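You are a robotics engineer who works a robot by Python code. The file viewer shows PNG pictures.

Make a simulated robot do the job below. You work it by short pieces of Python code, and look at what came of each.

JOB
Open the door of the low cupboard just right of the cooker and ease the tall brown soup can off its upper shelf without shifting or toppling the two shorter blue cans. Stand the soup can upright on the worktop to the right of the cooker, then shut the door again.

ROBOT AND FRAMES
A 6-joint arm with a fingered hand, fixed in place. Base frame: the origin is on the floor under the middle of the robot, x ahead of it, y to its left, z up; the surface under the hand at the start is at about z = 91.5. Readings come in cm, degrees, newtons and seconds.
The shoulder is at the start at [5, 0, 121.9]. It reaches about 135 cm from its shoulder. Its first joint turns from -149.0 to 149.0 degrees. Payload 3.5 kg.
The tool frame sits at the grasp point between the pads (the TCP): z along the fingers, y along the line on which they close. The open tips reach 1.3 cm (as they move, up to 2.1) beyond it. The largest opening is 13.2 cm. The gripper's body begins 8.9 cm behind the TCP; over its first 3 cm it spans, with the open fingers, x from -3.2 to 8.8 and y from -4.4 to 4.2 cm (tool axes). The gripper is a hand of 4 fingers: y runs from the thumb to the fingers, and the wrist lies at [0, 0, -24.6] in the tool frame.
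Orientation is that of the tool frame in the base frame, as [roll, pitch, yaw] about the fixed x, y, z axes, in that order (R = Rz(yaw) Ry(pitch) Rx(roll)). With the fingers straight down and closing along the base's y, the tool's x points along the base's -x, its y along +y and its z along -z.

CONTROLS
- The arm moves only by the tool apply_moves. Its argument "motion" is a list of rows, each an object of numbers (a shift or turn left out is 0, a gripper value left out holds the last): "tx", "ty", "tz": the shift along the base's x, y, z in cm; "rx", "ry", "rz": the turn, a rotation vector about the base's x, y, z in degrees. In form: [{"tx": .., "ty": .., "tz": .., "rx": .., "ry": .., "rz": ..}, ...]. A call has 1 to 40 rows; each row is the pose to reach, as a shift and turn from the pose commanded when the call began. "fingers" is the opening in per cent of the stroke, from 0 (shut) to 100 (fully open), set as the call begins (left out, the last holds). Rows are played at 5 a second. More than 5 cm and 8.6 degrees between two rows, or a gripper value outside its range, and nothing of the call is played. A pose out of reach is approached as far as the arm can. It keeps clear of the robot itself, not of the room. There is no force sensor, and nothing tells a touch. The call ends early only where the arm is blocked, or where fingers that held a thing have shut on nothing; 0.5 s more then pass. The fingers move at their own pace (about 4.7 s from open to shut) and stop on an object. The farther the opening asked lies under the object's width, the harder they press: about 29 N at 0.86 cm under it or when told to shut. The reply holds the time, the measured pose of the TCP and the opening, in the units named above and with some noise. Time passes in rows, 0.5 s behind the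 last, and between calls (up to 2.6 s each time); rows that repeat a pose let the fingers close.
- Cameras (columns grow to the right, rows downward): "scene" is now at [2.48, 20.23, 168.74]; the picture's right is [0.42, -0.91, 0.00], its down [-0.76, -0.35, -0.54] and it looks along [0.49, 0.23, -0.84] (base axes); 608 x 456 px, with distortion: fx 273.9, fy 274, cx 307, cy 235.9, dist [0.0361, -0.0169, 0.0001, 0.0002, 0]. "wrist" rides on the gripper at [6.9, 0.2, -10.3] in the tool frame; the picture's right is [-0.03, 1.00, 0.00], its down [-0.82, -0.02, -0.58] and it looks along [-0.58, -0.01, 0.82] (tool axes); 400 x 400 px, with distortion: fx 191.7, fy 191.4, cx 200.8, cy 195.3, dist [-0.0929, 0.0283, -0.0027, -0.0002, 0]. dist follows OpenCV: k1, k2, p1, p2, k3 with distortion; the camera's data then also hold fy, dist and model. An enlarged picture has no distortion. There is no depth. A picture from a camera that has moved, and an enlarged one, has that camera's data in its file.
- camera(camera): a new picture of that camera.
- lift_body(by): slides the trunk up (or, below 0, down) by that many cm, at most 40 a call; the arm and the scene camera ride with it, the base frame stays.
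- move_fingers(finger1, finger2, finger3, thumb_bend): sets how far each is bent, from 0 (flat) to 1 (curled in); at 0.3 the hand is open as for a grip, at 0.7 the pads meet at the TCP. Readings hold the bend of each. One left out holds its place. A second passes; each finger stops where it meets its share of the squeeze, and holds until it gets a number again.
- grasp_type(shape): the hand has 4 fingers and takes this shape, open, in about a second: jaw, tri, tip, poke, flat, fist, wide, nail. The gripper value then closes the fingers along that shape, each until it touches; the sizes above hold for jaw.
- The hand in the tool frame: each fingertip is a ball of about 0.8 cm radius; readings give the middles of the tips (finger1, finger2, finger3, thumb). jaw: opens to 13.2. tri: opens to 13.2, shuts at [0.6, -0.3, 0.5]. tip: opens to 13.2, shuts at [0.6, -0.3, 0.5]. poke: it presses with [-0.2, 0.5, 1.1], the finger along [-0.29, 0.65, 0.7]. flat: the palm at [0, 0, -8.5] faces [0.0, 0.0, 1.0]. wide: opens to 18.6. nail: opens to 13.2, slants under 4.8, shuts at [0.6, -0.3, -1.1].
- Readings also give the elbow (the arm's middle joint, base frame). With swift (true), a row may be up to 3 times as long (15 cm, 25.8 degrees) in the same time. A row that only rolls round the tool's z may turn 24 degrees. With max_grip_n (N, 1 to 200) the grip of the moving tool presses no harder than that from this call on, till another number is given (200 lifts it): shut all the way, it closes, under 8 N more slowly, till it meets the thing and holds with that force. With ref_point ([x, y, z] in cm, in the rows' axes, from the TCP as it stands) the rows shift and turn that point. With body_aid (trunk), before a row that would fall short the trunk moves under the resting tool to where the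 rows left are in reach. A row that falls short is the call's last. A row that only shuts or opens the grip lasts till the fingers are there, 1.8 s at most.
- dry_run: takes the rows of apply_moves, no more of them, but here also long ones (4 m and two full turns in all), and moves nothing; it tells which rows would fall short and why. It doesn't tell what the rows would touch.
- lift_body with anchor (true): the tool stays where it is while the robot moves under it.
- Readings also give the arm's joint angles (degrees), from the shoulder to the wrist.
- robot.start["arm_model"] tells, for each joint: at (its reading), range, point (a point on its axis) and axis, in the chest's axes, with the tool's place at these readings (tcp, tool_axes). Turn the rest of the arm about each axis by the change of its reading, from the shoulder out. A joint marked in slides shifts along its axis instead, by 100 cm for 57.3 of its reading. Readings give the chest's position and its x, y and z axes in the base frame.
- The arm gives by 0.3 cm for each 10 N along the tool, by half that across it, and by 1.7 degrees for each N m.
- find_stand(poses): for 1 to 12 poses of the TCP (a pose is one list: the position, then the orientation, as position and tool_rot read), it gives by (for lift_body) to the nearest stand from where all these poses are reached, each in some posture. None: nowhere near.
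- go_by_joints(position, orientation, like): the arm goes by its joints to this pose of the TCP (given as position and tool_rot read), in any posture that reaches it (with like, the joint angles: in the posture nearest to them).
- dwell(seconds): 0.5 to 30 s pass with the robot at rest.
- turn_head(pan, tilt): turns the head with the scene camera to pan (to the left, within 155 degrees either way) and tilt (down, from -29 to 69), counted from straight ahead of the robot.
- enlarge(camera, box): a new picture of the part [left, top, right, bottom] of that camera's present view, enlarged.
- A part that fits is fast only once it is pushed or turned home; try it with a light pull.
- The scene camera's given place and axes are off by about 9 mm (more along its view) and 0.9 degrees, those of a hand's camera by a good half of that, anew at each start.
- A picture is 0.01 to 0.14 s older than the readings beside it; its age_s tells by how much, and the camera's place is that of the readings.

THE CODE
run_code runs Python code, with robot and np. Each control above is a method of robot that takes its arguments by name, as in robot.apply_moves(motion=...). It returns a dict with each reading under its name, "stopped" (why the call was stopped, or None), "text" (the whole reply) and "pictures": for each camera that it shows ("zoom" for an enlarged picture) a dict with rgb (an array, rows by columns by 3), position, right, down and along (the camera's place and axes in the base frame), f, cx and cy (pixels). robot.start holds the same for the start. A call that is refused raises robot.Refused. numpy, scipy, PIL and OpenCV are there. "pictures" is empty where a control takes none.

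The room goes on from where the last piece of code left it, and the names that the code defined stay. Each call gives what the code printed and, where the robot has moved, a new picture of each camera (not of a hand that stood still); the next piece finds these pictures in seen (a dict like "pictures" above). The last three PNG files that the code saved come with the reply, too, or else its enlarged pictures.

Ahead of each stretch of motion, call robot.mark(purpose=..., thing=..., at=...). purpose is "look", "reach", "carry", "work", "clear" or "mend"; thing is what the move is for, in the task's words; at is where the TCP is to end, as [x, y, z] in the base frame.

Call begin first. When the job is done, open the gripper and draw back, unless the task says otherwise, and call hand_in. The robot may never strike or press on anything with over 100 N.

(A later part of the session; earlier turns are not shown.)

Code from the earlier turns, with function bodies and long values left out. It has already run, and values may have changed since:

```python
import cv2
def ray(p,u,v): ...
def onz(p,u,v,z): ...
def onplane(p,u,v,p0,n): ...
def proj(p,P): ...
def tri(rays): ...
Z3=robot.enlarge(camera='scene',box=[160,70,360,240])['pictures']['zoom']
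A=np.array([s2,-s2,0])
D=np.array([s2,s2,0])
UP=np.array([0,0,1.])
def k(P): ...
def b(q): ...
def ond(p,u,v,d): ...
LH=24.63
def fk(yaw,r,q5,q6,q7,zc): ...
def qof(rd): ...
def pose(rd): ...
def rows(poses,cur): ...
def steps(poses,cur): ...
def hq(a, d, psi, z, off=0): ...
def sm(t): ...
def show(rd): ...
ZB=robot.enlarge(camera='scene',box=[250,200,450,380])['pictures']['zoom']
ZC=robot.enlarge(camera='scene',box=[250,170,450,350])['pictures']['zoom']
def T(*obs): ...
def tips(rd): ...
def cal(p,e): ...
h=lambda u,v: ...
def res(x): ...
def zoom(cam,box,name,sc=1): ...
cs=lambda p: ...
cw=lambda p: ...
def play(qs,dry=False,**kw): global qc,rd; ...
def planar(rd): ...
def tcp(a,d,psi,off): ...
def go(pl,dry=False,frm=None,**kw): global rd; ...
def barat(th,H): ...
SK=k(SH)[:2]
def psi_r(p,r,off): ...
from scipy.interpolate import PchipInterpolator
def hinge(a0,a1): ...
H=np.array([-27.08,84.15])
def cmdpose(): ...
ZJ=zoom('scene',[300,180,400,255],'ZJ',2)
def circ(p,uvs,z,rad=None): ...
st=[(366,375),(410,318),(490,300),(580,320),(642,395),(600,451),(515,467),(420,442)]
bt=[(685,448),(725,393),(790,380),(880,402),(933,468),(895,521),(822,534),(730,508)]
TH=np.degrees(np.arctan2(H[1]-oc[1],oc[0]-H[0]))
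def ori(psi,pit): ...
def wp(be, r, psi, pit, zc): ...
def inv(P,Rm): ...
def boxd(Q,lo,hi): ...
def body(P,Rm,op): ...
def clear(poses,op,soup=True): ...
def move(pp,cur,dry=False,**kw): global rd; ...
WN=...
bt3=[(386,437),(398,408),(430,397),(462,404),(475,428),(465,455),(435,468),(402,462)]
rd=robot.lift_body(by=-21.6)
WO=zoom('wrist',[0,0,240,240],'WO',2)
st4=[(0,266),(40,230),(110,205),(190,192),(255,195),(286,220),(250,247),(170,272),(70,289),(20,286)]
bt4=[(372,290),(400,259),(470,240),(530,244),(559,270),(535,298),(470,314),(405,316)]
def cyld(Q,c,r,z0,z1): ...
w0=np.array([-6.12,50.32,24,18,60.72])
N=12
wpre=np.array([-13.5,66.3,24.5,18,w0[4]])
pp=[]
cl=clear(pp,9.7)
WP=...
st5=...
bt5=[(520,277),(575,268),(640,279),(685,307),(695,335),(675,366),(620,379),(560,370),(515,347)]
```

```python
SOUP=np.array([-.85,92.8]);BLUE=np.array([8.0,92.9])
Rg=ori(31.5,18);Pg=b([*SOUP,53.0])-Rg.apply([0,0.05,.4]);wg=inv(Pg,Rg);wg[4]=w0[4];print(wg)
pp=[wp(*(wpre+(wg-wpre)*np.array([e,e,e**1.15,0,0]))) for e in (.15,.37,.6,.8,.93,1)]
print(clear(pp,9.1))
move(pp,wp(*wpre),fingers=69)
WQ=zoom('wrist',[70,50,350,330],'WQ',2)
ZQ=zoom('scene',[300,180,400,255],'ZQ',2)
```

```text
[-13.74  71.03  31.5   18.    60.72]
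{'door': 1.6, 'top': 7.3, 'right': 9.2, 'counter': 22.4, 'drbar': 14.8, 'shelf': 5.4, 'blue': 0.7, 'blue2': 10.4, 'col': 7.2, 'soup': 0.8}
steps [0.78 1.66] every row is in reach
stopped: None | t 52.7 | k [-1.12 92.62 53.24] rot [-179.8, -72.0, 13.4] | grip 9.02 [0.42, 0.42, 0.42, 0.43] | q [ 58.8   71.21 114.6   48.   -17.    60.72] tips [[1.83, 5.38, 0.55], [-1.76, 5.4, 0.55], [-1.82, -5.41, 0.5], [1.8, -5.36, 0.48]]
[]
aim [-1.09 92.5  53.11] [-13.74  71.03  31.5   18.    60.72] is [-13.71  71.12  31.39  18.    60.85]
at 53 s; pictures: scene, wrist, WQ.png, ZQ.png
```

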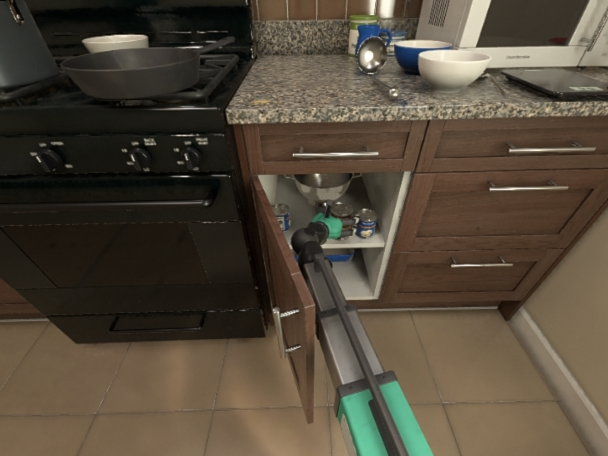

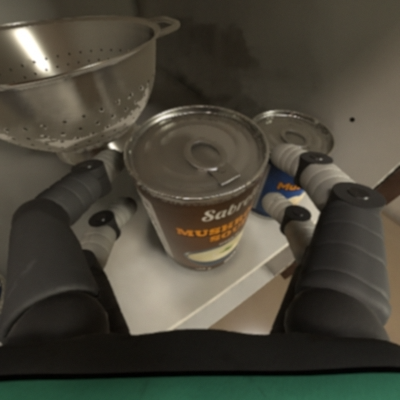

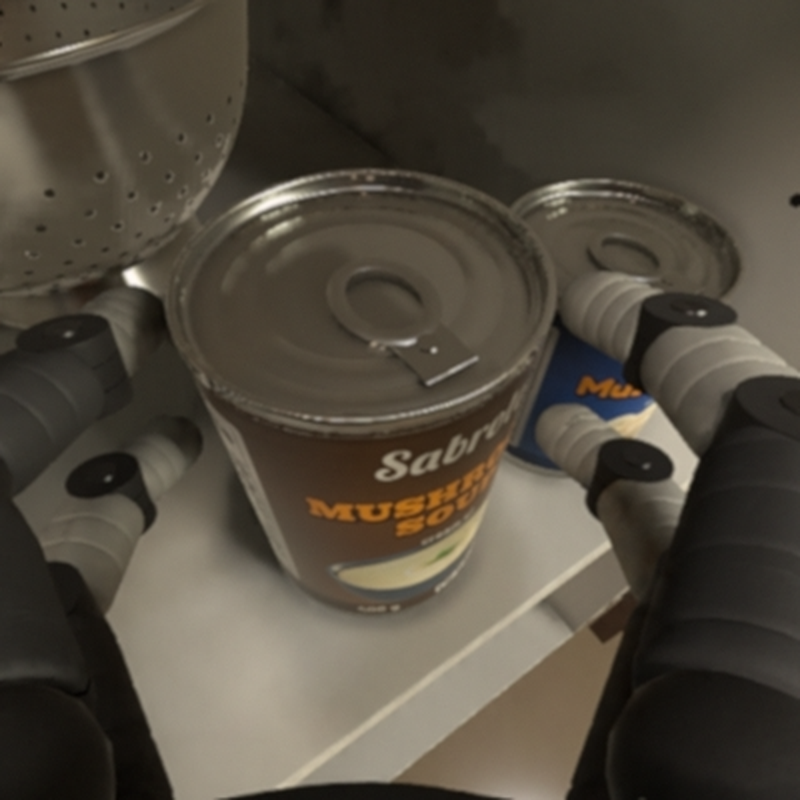

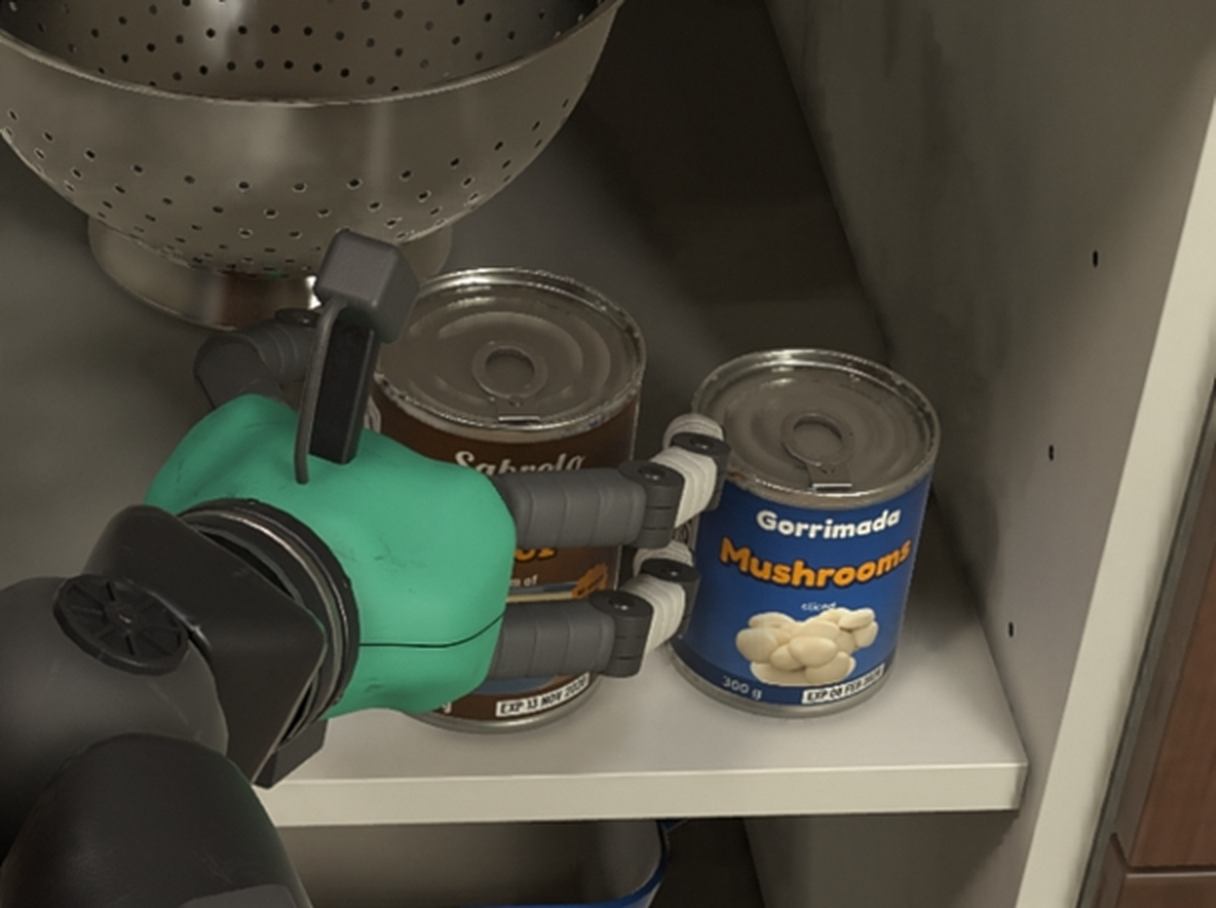

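```python
st6=[(165,300),(195,236),(270,186),(365,168),(460,183),(530,228),(557,295),(530,362),(450,408),(340,424),(240,402),(182,355)]
c6=circ(cw(WQ),st6,56.55);print(c6,np.array([k(t) for t in tips(rd)]),k(tips(rd).mean(0)))
print('blue',circ(cs(ZQ),[(735,358),(800,348),(890,372),(940,436),(900,488),(830,500),(740,477)],53.5),circ(cs(ZJ),bt,53.5))
if np.linalg.norm(c6[:2]-k(tips(rd).mean(0))[:2])<.4:
    rd=robot.apply_moves(motion=[{'tx':0}],fingers=0);show(rd);print(rd['text'])
    WR=zoom('wrist',[70,50,350,330],'WR',2)
    ZR=zoom('scene',[300,180,400,255],'ZR',2)
```

```text
[-0.95 92.79  3.75] [[ 4.04 90.75 54.8 ]
 [ 3.47 89.79 51.39]
 [-5.79 95.37 51.36]
 [-5.17 96.28 54.81]] [-0.86 93.05 53.09]
blue [ 7.87 92.84  3.49] [ 7.88 92.82  3.49]
stopped: None | t 54.4 | k [-1.1  92.62 53.23] rot [-179.9, -71.9, 13.5] | grip 6.64 [0.5, 0.5, 0.5, 0.49] | q [ 58.7   71.21 114.7   48.   -17.1   60.72] tips [[1.75, 4.07, 0.56], [-1.75, 4.06, 0.49], [-1.85, -4.26, 0.53], [1.79, -4.19, 0.52]]
t: 54.4
position: [64.71, 66.27, 53.23]
tool_rot: [-179.9, -71.9, 13.5]
grip_width: 6.64
shape: jaw
bend: [0.5, 0.5, 0.5, 0.49]
fingertips: [[1.75, 4.07, 0.56], [-1.75, 4.06, 0.49], [-1.85, -4.26, 0.53], [1.79, -4.19, 0.52]]
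joint angles: [-58.7, 0.0, 6.6, 6.7, 114.7, 48.0, -17.1]
elbow: [36.61, 52.44, 60.73]
joints allow a turn about the tool's z of: [190.0, -150.0]
trunk travel left (down, up): [-27.2, 69.8]
chest position: [-0.05, -0.02, 60.72]
chest axes: [[1.0, 0.0, 0.0], [0.0, 1.0, 0.0], [0.0, 0.0, 1.0]]
head pan, tilt: [43.0, 41.9]
at 54 s; pictures: scene, wrist, WR.png, ZR.png
```

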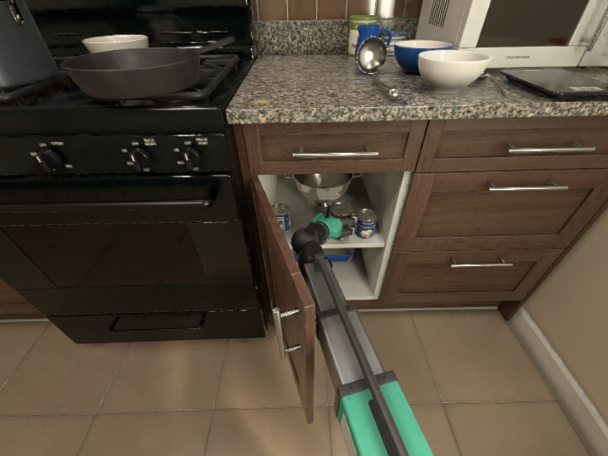

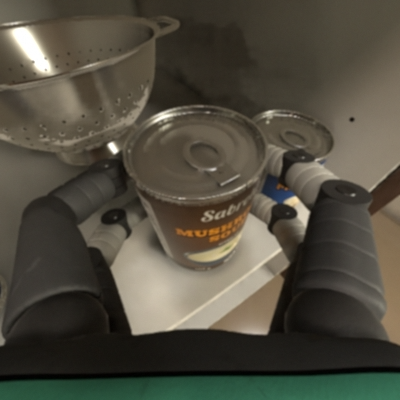

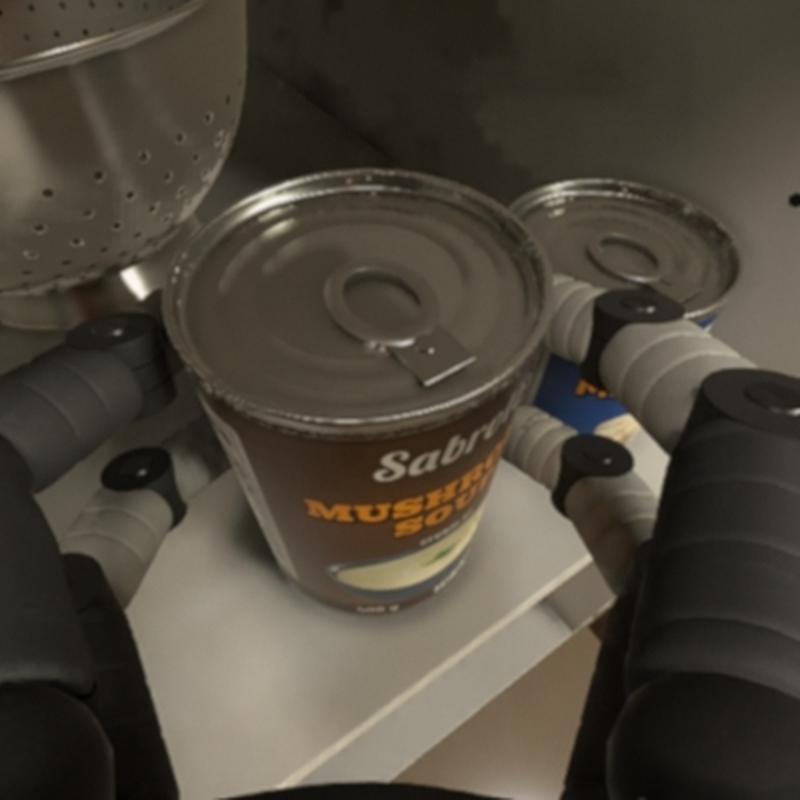

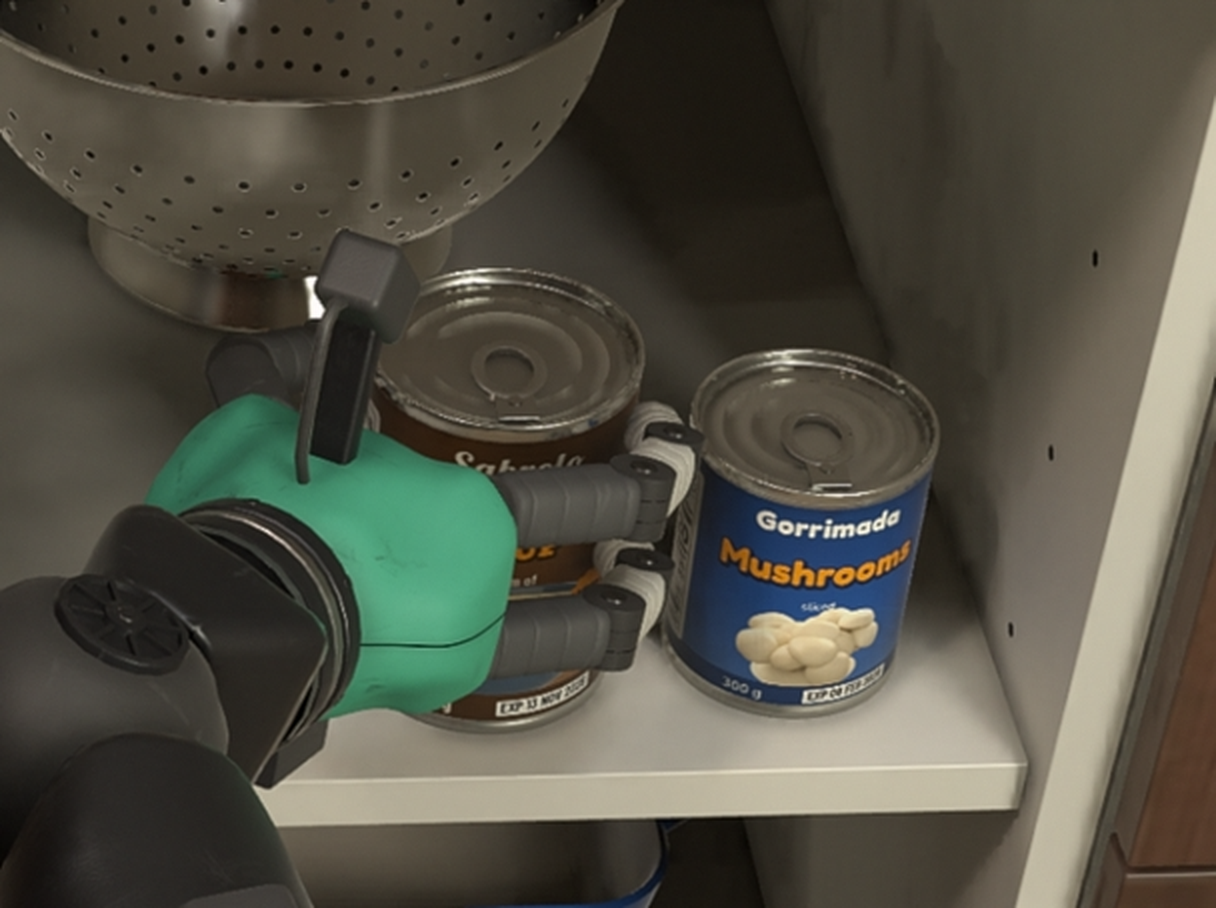

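```python
ZG0=rd['position'][2];CH0=rd['chest position'][2]
PLACE=np.array([-8,93])
robot.mark(purpose='carry',thing='tall brown soup can',at=[float(x) for x in b([*PLACE,99.3])])
rd=robot.lift_body(by=2);show(rd)
WS=zoom('wrist',[70,50,350,330],'WS',2)
ZS=zoom('scene',[300,180,400,255],'ZS',2)
```

```text
stopped: None | t 55.2 | k [-1.17 92.61 55.1 ] rot [-179.8, -71.9, 13.4] | grip 6.62 [0.5, 0.5, 0.5, 0.49] | q [ 58.7   71.21 114.7   48.   -17.1   62.77] tips [[1.75, 4.07, 0.56], [-1.75, 4.06, 0.49], [-1.85, -4.26, 0.53], [1.79, -4.19, 0.52]]
at 55 s; pictures: scene, wrist, WS.png, ZS.png
```

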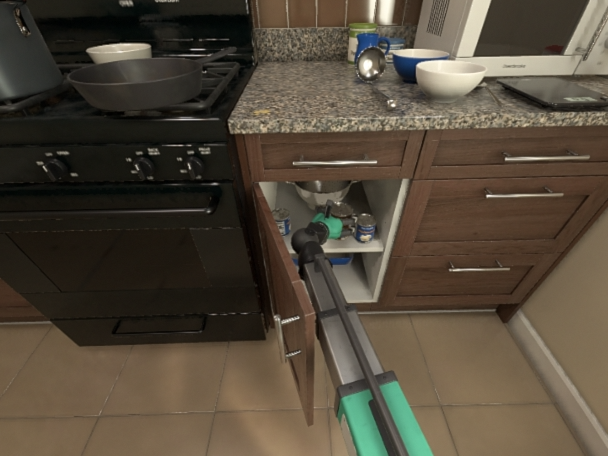

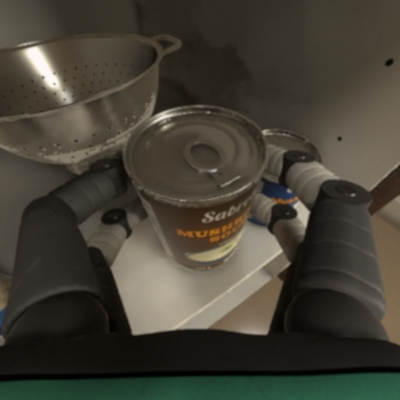

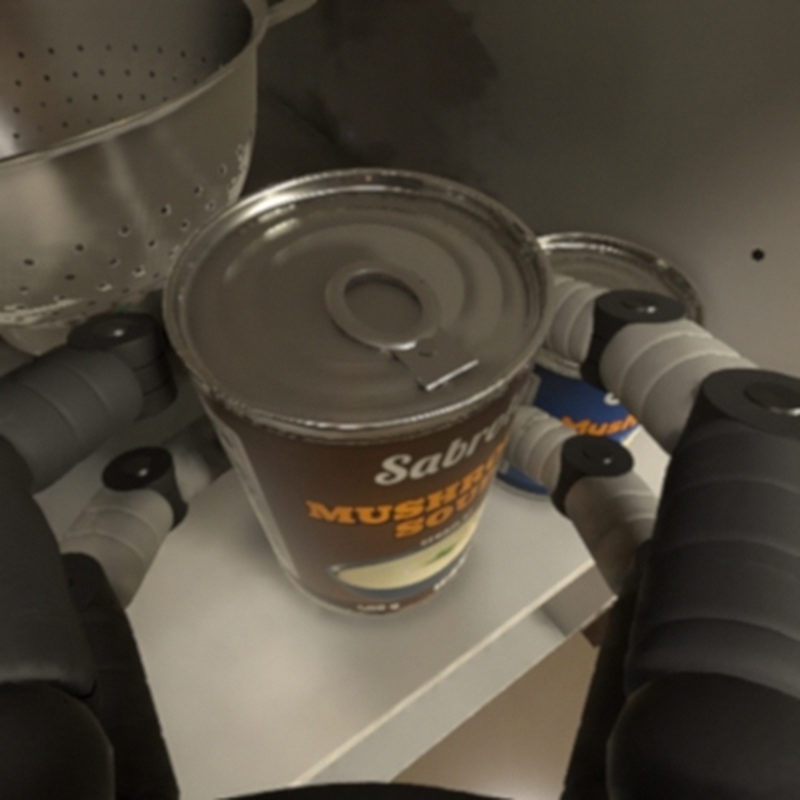

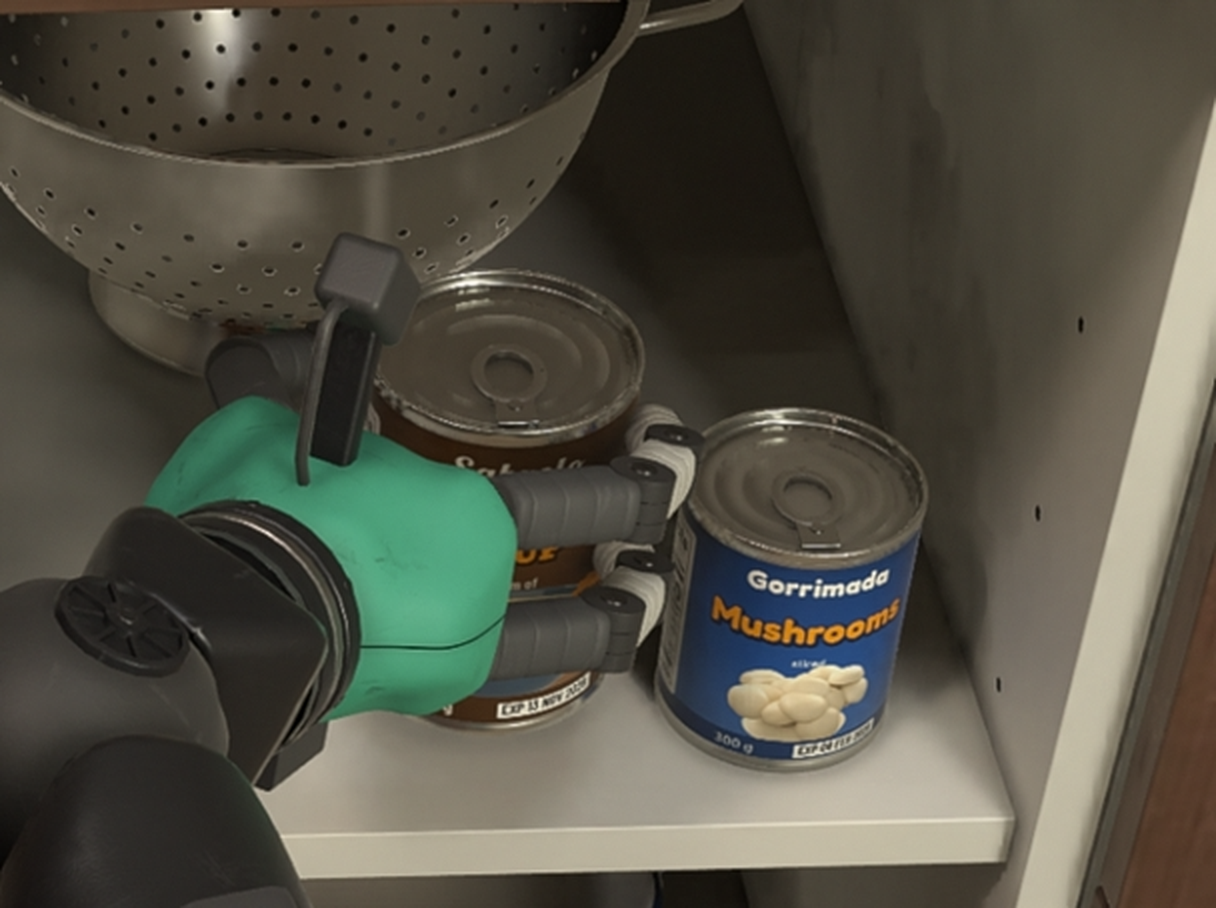

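```python
wg[4]=rd['chest position'][2]
wout=np.array([-10,50.2,36,18,wg[4]])
fb=PchipInterpolator([0,.4,1],[wg[0],-13.2,-10]);fp=PchipInterpolator([0,.3,1],[31.5,29.5,36])
N=16;pp=[]
for i in range(1,N+1):
    t=i/N;e=.15*t+.85*sm(t)
    pp.append(wp(float(fb(e)),wg[1]+(wout[1]-wg[1])*e,float(fp(e)),18,wg[4]))
cl=clear(pp,7.5,False);print(cl)
print([round(float(np.linalg.norm(k(P+Rm.apply([0,0,.3]))[:2]-BLUE)-7.3),1) for P,Rm in pp])
print(clear([wp(*wout[:4],z) for z in np.arange(62,112,1.)],7.5,False))
if min(cl.values())>1:
    move(pp,wp(*wg))
    WT=zoom('wrist',[70,50,350,330],'WT',2)
    ZT=zoom('scene',[240,180,440,400],'ZT',2)
```

```text
{'door': 1.6, 'top': 5.2, 'right': 7.4, 'counter': 20.3, 'drbar': 12.7, 'shelf': 7.5, 'blue': 1.8, 'blue2': 10.8, 'col': 8.0}
[1.6, 1.6, 1.7, 1.8, 2.1, 2.5, 3.3, 4.2, 5.4, 6.7, 8.1, 9.6, 11.0, 12.1, 13.0, 13.5]
{'door': 3.7, 'top': 7.8, 'right': 11.3, 'counter': 3.5, 'drbar': 3.5, 'shelf': 14.4, 'blue': 13.5, 'blue2': 30.1, 'col': 29.4}
steps [2.09 0.99] every row is in reach
stopped: None | t 59.1 | k [ 8.63 71.96 55.21] rot [-179.5, -71.7, 8.4] | grip 6.57 [0.5, 0.5, 0.5, 0.49] | q [ 55.    50.27 114.4   48.8  -16.5   62.72] tips [[1.75, 4.07, 0.56], [-1.75, 4.06, 0.49], [-1.85, -4.26, 0.53], [1.79, -4.19, 0.52]]
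[]
aim [ 8.59 71.92 55.16] [-10.    50.2   36.    18.    62.77] is [-9.94 50.27 36.07 18.3  62.94]
at 59 s; pictures: scene, wrist, WT.png, ZT.png
```

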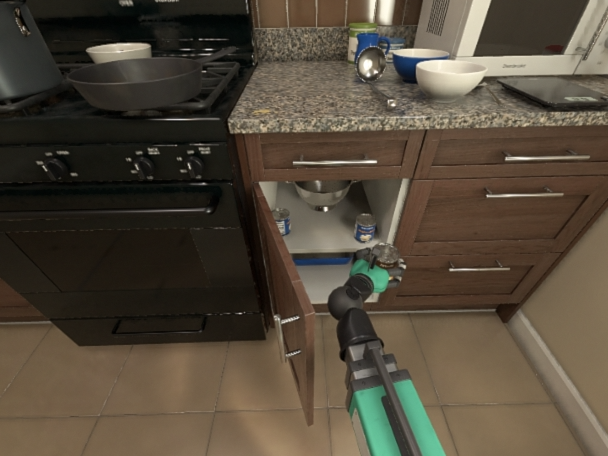

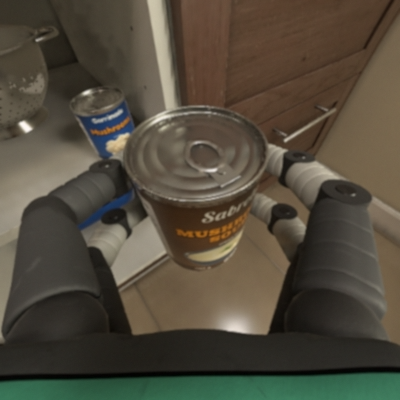

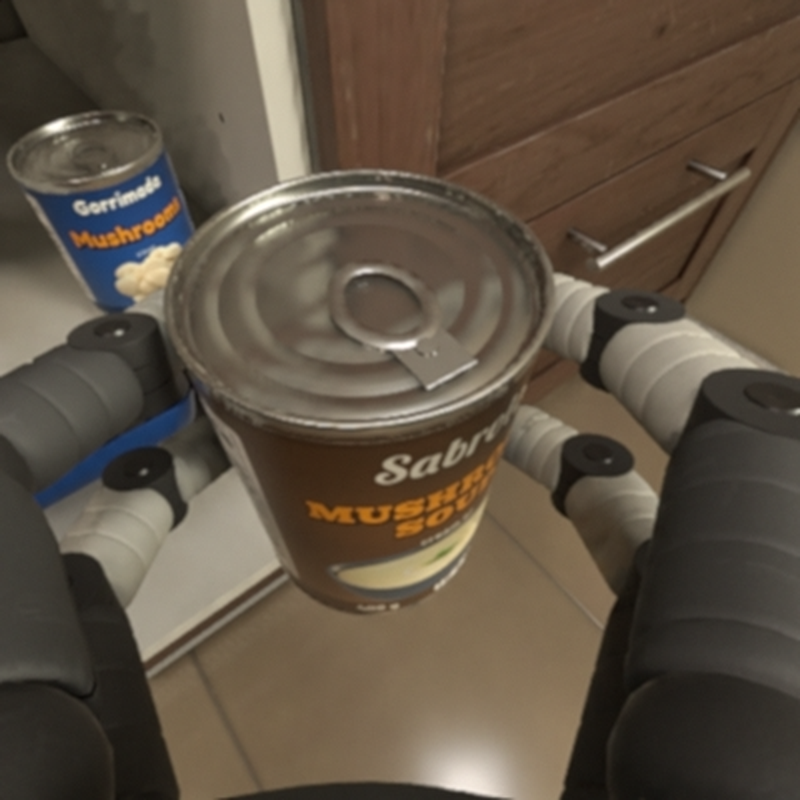

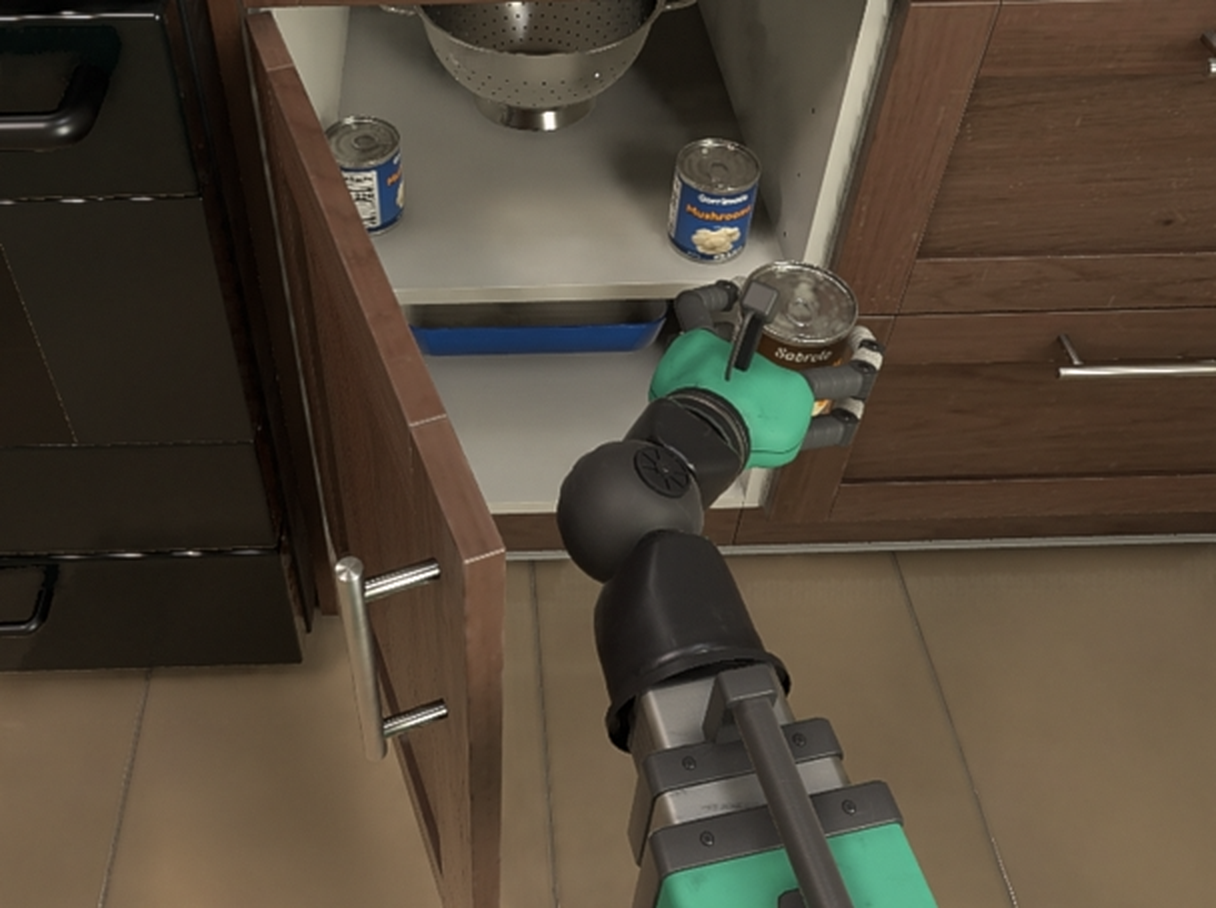

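```python
rd=robot.lift_body(by=40);show(rd)
if rd['stopped'] is None and rd['grip_width']>6:
    rd=robot.lift_body(by=8);show(rd)
    wout[4]=rd['chest position'][2]
    Rp=ori(22,18);Pp=b([*PLACE,100]);wpl=inv(Pp,Rp);wpl[4]=wout[4];print(wpl)
    N=16;pp=[]
    for i in range(1,N+1):
        t=i/N;e=.15*t+.85*sm(t)
        pp.append(wp(*(wout+(wpl-wout)*np.array([1-(1-e)**1.5,e**1.25,1-(1-e)**1.3,0,0]))))
    print(np.array([k(p[0]) for p in pp[::2]]))
    move(pp,wp(*wout))
    WU=zoom('wrist',[70,50,350,330],'WU',2)
    ZU=zoom('scene',[240,180,440,330],'ZU',2)
```

```text
stopped: None | t 64.0 | k [ 8.63 71.92 95.15] rot [-179.5, -72.0, 8.3] | grip 6.57 [0.5, 0.5, 0.5, 0.49] | q [ 55.    50.27 114.4   48.8  -16.5  102.85] tips [[1.75, 4.07, 0.56], [-1.75, 4.06, 0.49], [-1.85, -4.26, 0.53], [1.79, -4.19, 0.52]]
stopped: None | t 65.4 | k [  8.49  71.9  103.11] rot [-179.6, -72.2, 8.3] | grip 6.57 [0.5, 0.5, 0.5, 0.49] | q [ 55.1   50.27 114.1   48.8  -16.3  110.74] tips [[1.75, 4.07, 0.56], [-1.75, 4.06, 0.49], [-1.85, -4.26, 0.53], [1.79, -4.19, 0.52]]
[-16.69  70.72  22.    18.   110.74]
[[  8.28  72.12 103.13]
 [  6.81  73.43 103.13]
 [  4.42  75.95 103.13]
 [  1.44  79.37 103.13]
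 [ -1.7   83.25 103.13]
 [ -4.55  87.09 103.13]
 [ -6.67  90.38 103.13]
 [ -7.81  92.53 103.13]]
steps [2.51 1.37] every row is in reach
stopped: None | t 69.5 | k [ -8.    93.17 103.14] rot [-179.7, -72.1, 22.8] | grip 6.57 [0.5, 0.5, 0.5, 0.49] | q [ 61.7   70.86 117.2   42.   -20.9  110.74] tips [[1.75, 4.07, 0.56], [-1.75, 4.06, 0.49], [-1.85, -4.26, 0.53], [1.79, -4.19, 0.52]]
[]
aim [ -8.    93.   103.13] [-16.69  70.72  22.    18.   110.74] is [-16.63  70.85  21.88  17.9  110.71]
at 69 s; pictures: scene, wrist, WU.png, ZU.png
```

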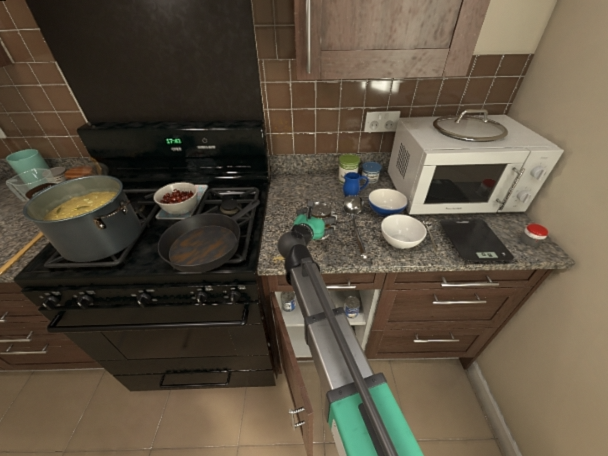

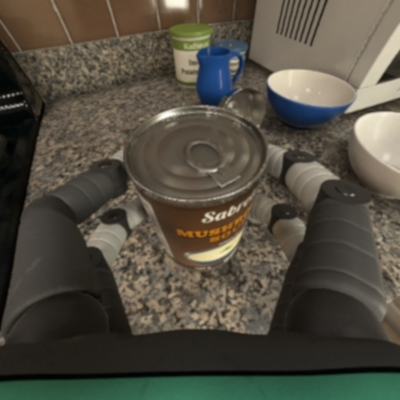

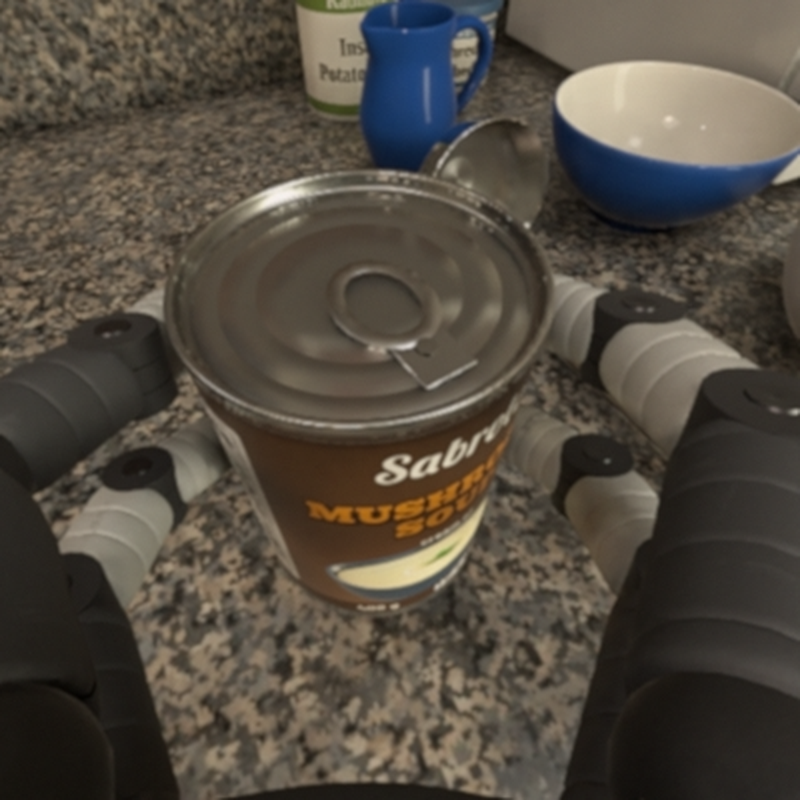

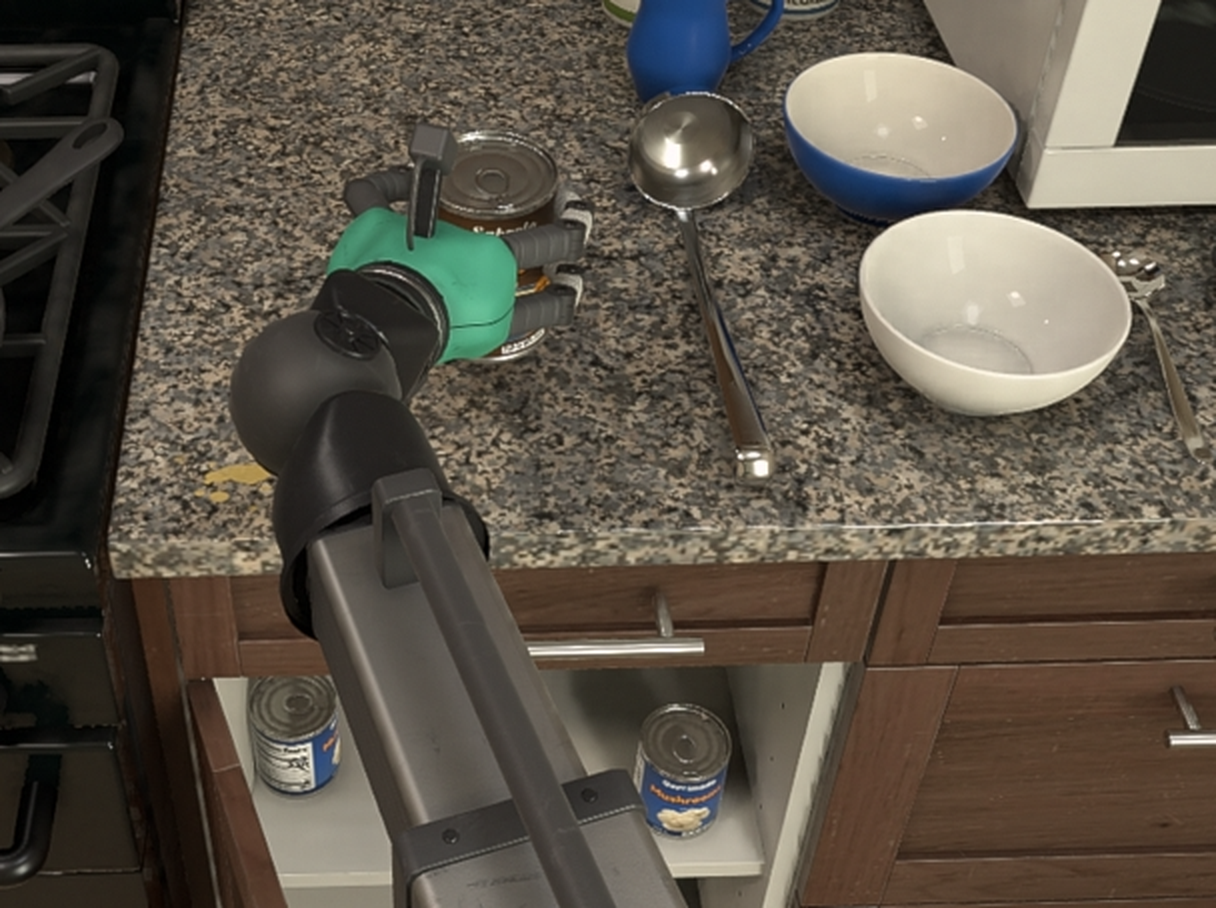

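```python
def ortho(p,z,aa,dd,blur=0):
    g=cv2.cvtColor(p['rgb'],cv2.COLOR_RGB2GRAY).astype(np.float32)
    Aa,Dd=np.meshgrid(aa,dd);P=Aa.reshape(-1,1)*A+Dd.reshape(-1,1)*D+UP*z
    uv=proj(p,P).astype(np.float32).reshape(*Aa.shape,2)
    o=cv2.remap(g,uv[...,0],uv[...,1],cv2.INTER_LINEAR)
    return cv2.GaussianBlur(o,(0,0),1.5)-cv2.GaussianBlur(o,(0,0),10)
ctr=k(onz(cw(WU),*h(400,700),91.5));print(ctr)
for ref,nm in((Z3,'Z3'),(ZB,'ZB'),(ZC,'ZC')):
  for z in (90.5,91,91.5,92,92.5):
    t=ortho(cw(WU),z,ctr[0]+np.arange(-3,3,.1),ctr[1]+np.arange(-1.8,1.8,.1))
    s=ortho(cs(ref),z,ctr[0]+np.arange(-5,5,.1),ctr[1]+np.arange(-3.8,3.8,.1))
    m=cv2.matchTemplate(s,t,cv2.TM_CCOEFF_NORMED);_,mx,_,loc=cv2.minMaxLoc(m);print(nm,z,round(mx,2),(np.array(loc)-20)*.1)
for z in (95,95.4,95.8): print(z,circ(cw(WU),[(290,573),(322,601),(378,613),(430,600),(468,565)],z,3.76),circ(cw(WU),st6,z+11.1))
```

```text
[-9.15 87.89 91.5 ]
Z3 90.5 0.76 [-0.2  0.9]
Z3 91 0.78 [-0.2  0.5]
Z3 91.5 0.78 [-0.2  0.1]
Z3 92 0.79 [-0.1 -0.3]
Z3 92.5 0.78 [-0.1 -0.7]
ZB 90.5 0.75 [-0.2  0.8]
ZB 91 0.77 [-0.1  0.4]
ZB 91.5 0.79 [-0.1  0. ]
ZB 92 0.79 [-0.1 -0.4]
ZB 92.5 0.77 [-0.1 -0.7]
ZC 90.5 0.77 [-0.1  1.6]
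ZC 91 0.78 [-0.1  0.8]
ZC 91.5 0.78 [-0.1  0. ]
ZC 92 0.77 [-0.1 -0.8]
ZC 92.5 0.79 [-0.2 -1.7]
95 [-7.56 93.51] [-7.54 93.8   4.06]
95.4 [-7.59 93.43] [-7.73 93.3   3.82]
95.8 [-7.63 93.34] [-7.92 92.8   3.57]
at 69 s; pictures: none, as the robot has not moved
```

```python
rd=robot.lift_body(by=-4.0);show(rd)
WV=zoom('wrist',[70,50,350,330],'WV',2)
ZV=zoom('scene',[275,185,375,260],'ZV',2)
```

```text
stopped: None | t 70.6 | k [-7.99 93.04 99.15] rot [-179.8, -72.0, 22.9] | grip 6.57 [0.5, 0.5, 0.5, 0.49] | q [ 61.7   70.86 117.5   42.   -21.1  106.69] tips [[1.75, 4.07, 0.56], [-1.75, 4.06, 0.49], [-1.85, -4.26, 0.53], [1.94, -4.27, 0.47]]
at 71 s; pictures: scene, wrist, WV.png, ZV.png
```

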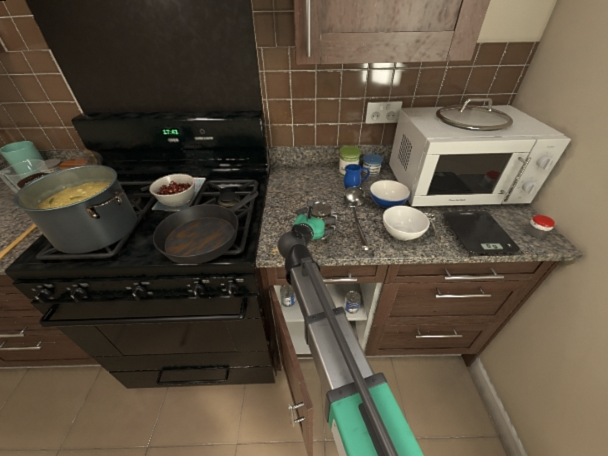

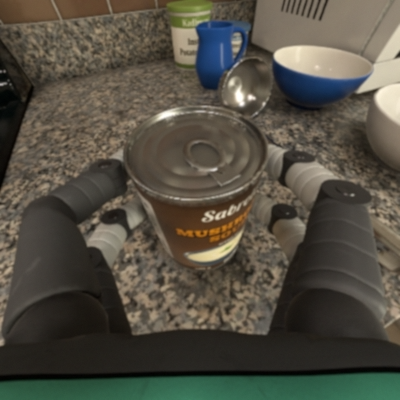

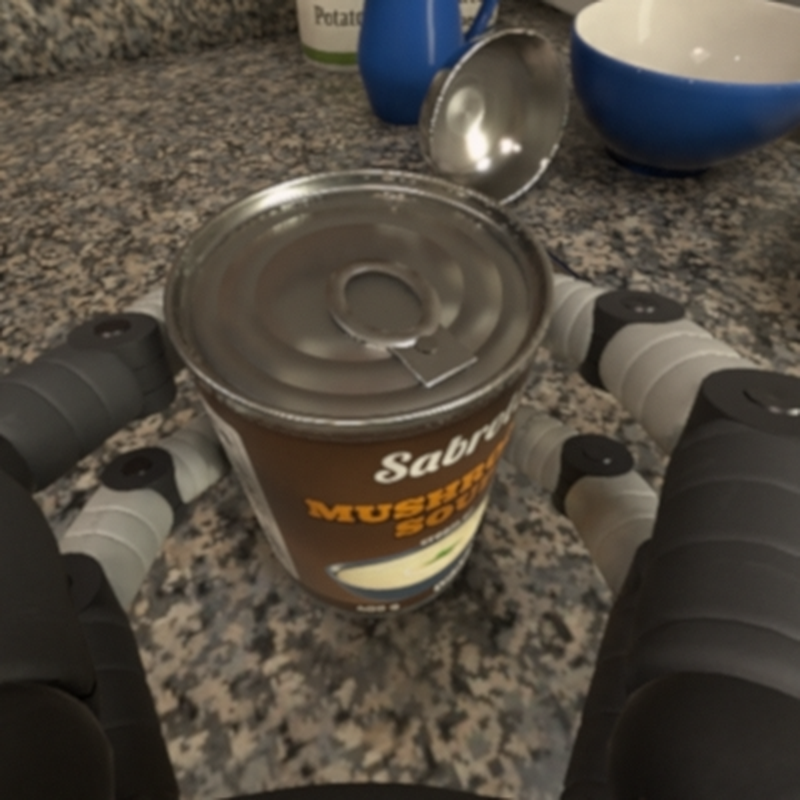

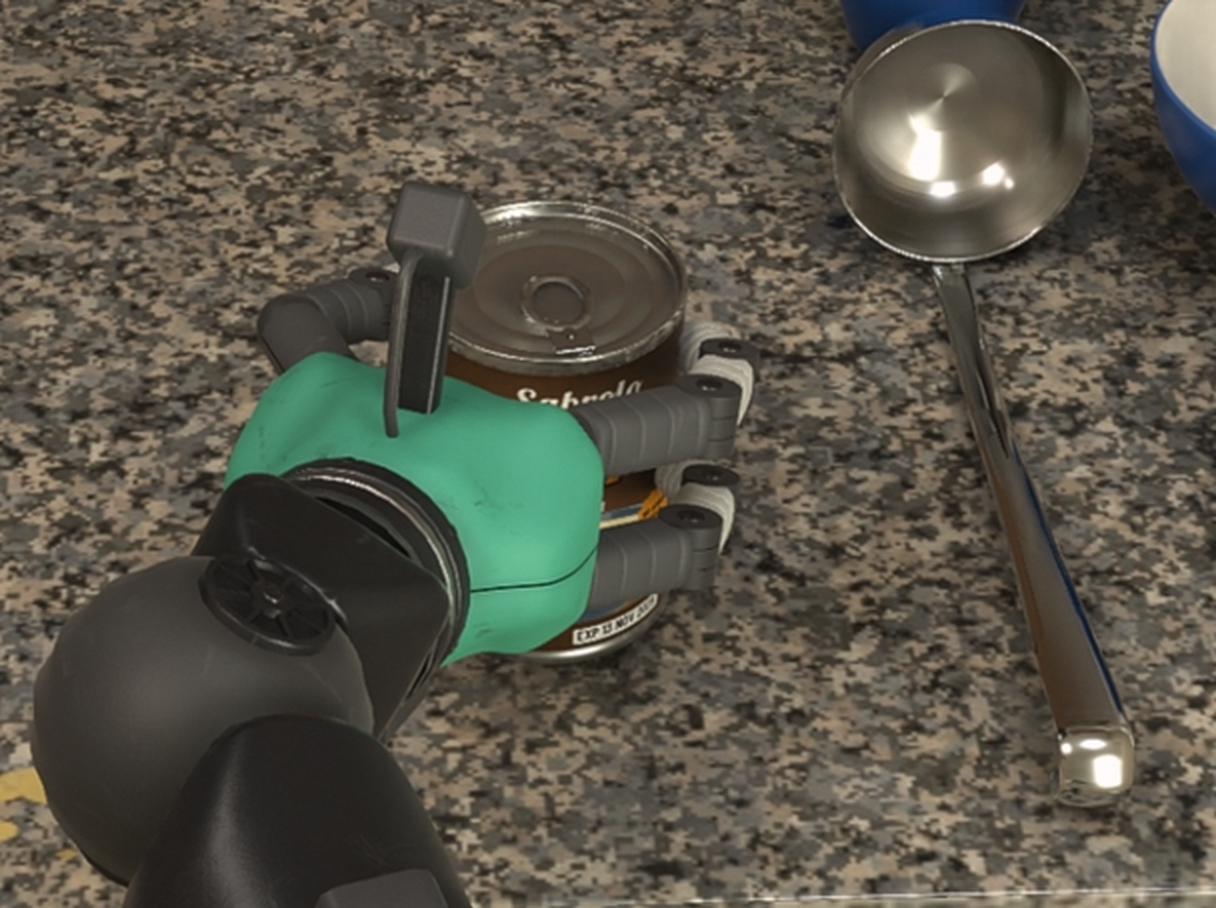

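```python
wpl[4]=rd['chest position'][2]
P0,Rm0=wp(*wpl);hd=np.sin(np.radians(22))*A+np.cos(np.radians(22))*D
robot.mark(purpose='clear',thing='tall brown soup can',at=[float(x) for x in P0-8*hd])
rd=robot.apply_moves(motion=[{'tx':0}],fingers=78);show(rd)
assert rd['grip_width']>9.3
pp=[(P0-s*hd,Rm0) for s in (1,2.5,4.3,6.2,8)]
move(pp,(P0,Rm0))
wb=inv(*pp[-1])
BO=barat(TH,H);print('bar',BO)
PIT=25;LE=(LH+.5)*np.cos(np.radians(PIT))
def onbar(p,r,zc):
    ps=psi_r(p,r,LE-LH);w=p-LE*np.array([np.sin(np.radians(ps)),np.cos(np.radians(ps))])-SK
    return np.array([np.degrees(np.arctan2(w[0],w[1])),np.linalg.norm(w),ps,PIT,zc])
wh=onbar(BO,50.3,wb[4]);print(wb,wh)
N=18;pp=[]
for i in range(1,N+1):
    t=i/N;e=.4*t+.6*sm(t)
    pp.append(wp(*(wb+(wh-wb)*np.array([e**1.2,1-(1-e)**2,e,sm((t-.3)/.7),0]))))
cl=clear(pp,8,False);print(cl)
robot.mark(purpose='reach',thing='cupboard door handle',at=[float(x) for x in b([*BO,62])])
move(pp,wp(*wb),fingers=34)
WW=zoom('wrist',[70,70,330,330],'WW',2)
ZW=zoom('scene',[240,180,440,330],'ZW',2)
ZX=zoom('scene',[220,320,400,455],'ZX',2)
```

```text
stopped: None | t 72.1 | k [-8.05 92.9  99.2 ] rot [-179.7, -72.0, 22.8] | grip 10.03 [0.39, 0.39, 0.39, 0.4] | q [ 61.7   70.86 117.5   42.1  -21.   106.68] tips [[1.73, 5.87, 0.51], [-1.76, 5.9, 0.45], [-1.77, -5.99, 0.48], [1.88, -6.01, 0.51]]
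steps [1.9 0. ] every row is in reach
stopped: None | t 73.6 | k [-11.    85.48  99.29] rot [-179.7, -72.0, 22.8] | grip 10.03 [0.39, 0.39, 0.39, 0.4] | q [ 66.2   64.58 115.4   46.1  -18.1  106.68] tips [[1.73, 5.87, 0.51], [-1.76, 5.9, 0.45], [-1.77, -5.99, 0.48], [1.88, -6.01, 0.51]]
[]
aim [-11.    85.58  99.08] [-21.12  64.67  22.    18.   106.69] is [-21.12  64.55  21.88  18.   106.9 ]
bar [-18.44  45.54]
[-21.12  64.67  22.    18.   106.69] [-54.37  50.3   56.11  25.   106.69]
{'door': 20.1, 'top': 5.4, 'right': 20.6, 'counter': 4.9, 'drbar': 14.6, 'shelf': 51.4, 'blue': 45.0, 'blue2': 43.8, 'col': 43.2}
steps [2.99 2.56] every row is in reach
stopped: None | t 77.5 | k [-18.82  45.25  96.32] rot [-179.2, -65.0, -11.9] | grip 4.52 [0.57, 0.57, 0.56, 0.56] | q [ 99.4   50.27 116.4  108.5    9.3  106.68] tips [[1.82, 3.1, 0.53], [-1.76, 2.93, 0.44], [-1.68, -2.95, 0.45], [1.87, -3.15, 0.48]]
[]
aim [-18.82  45.28  96.28] [-54.37  50.3   56.11  25.   106.69] is [-54.42  50.24  56.02  25.   106.73]
at 77 s; pictures: scene, wrist, WW.png, ZW.png, ZX.png
```

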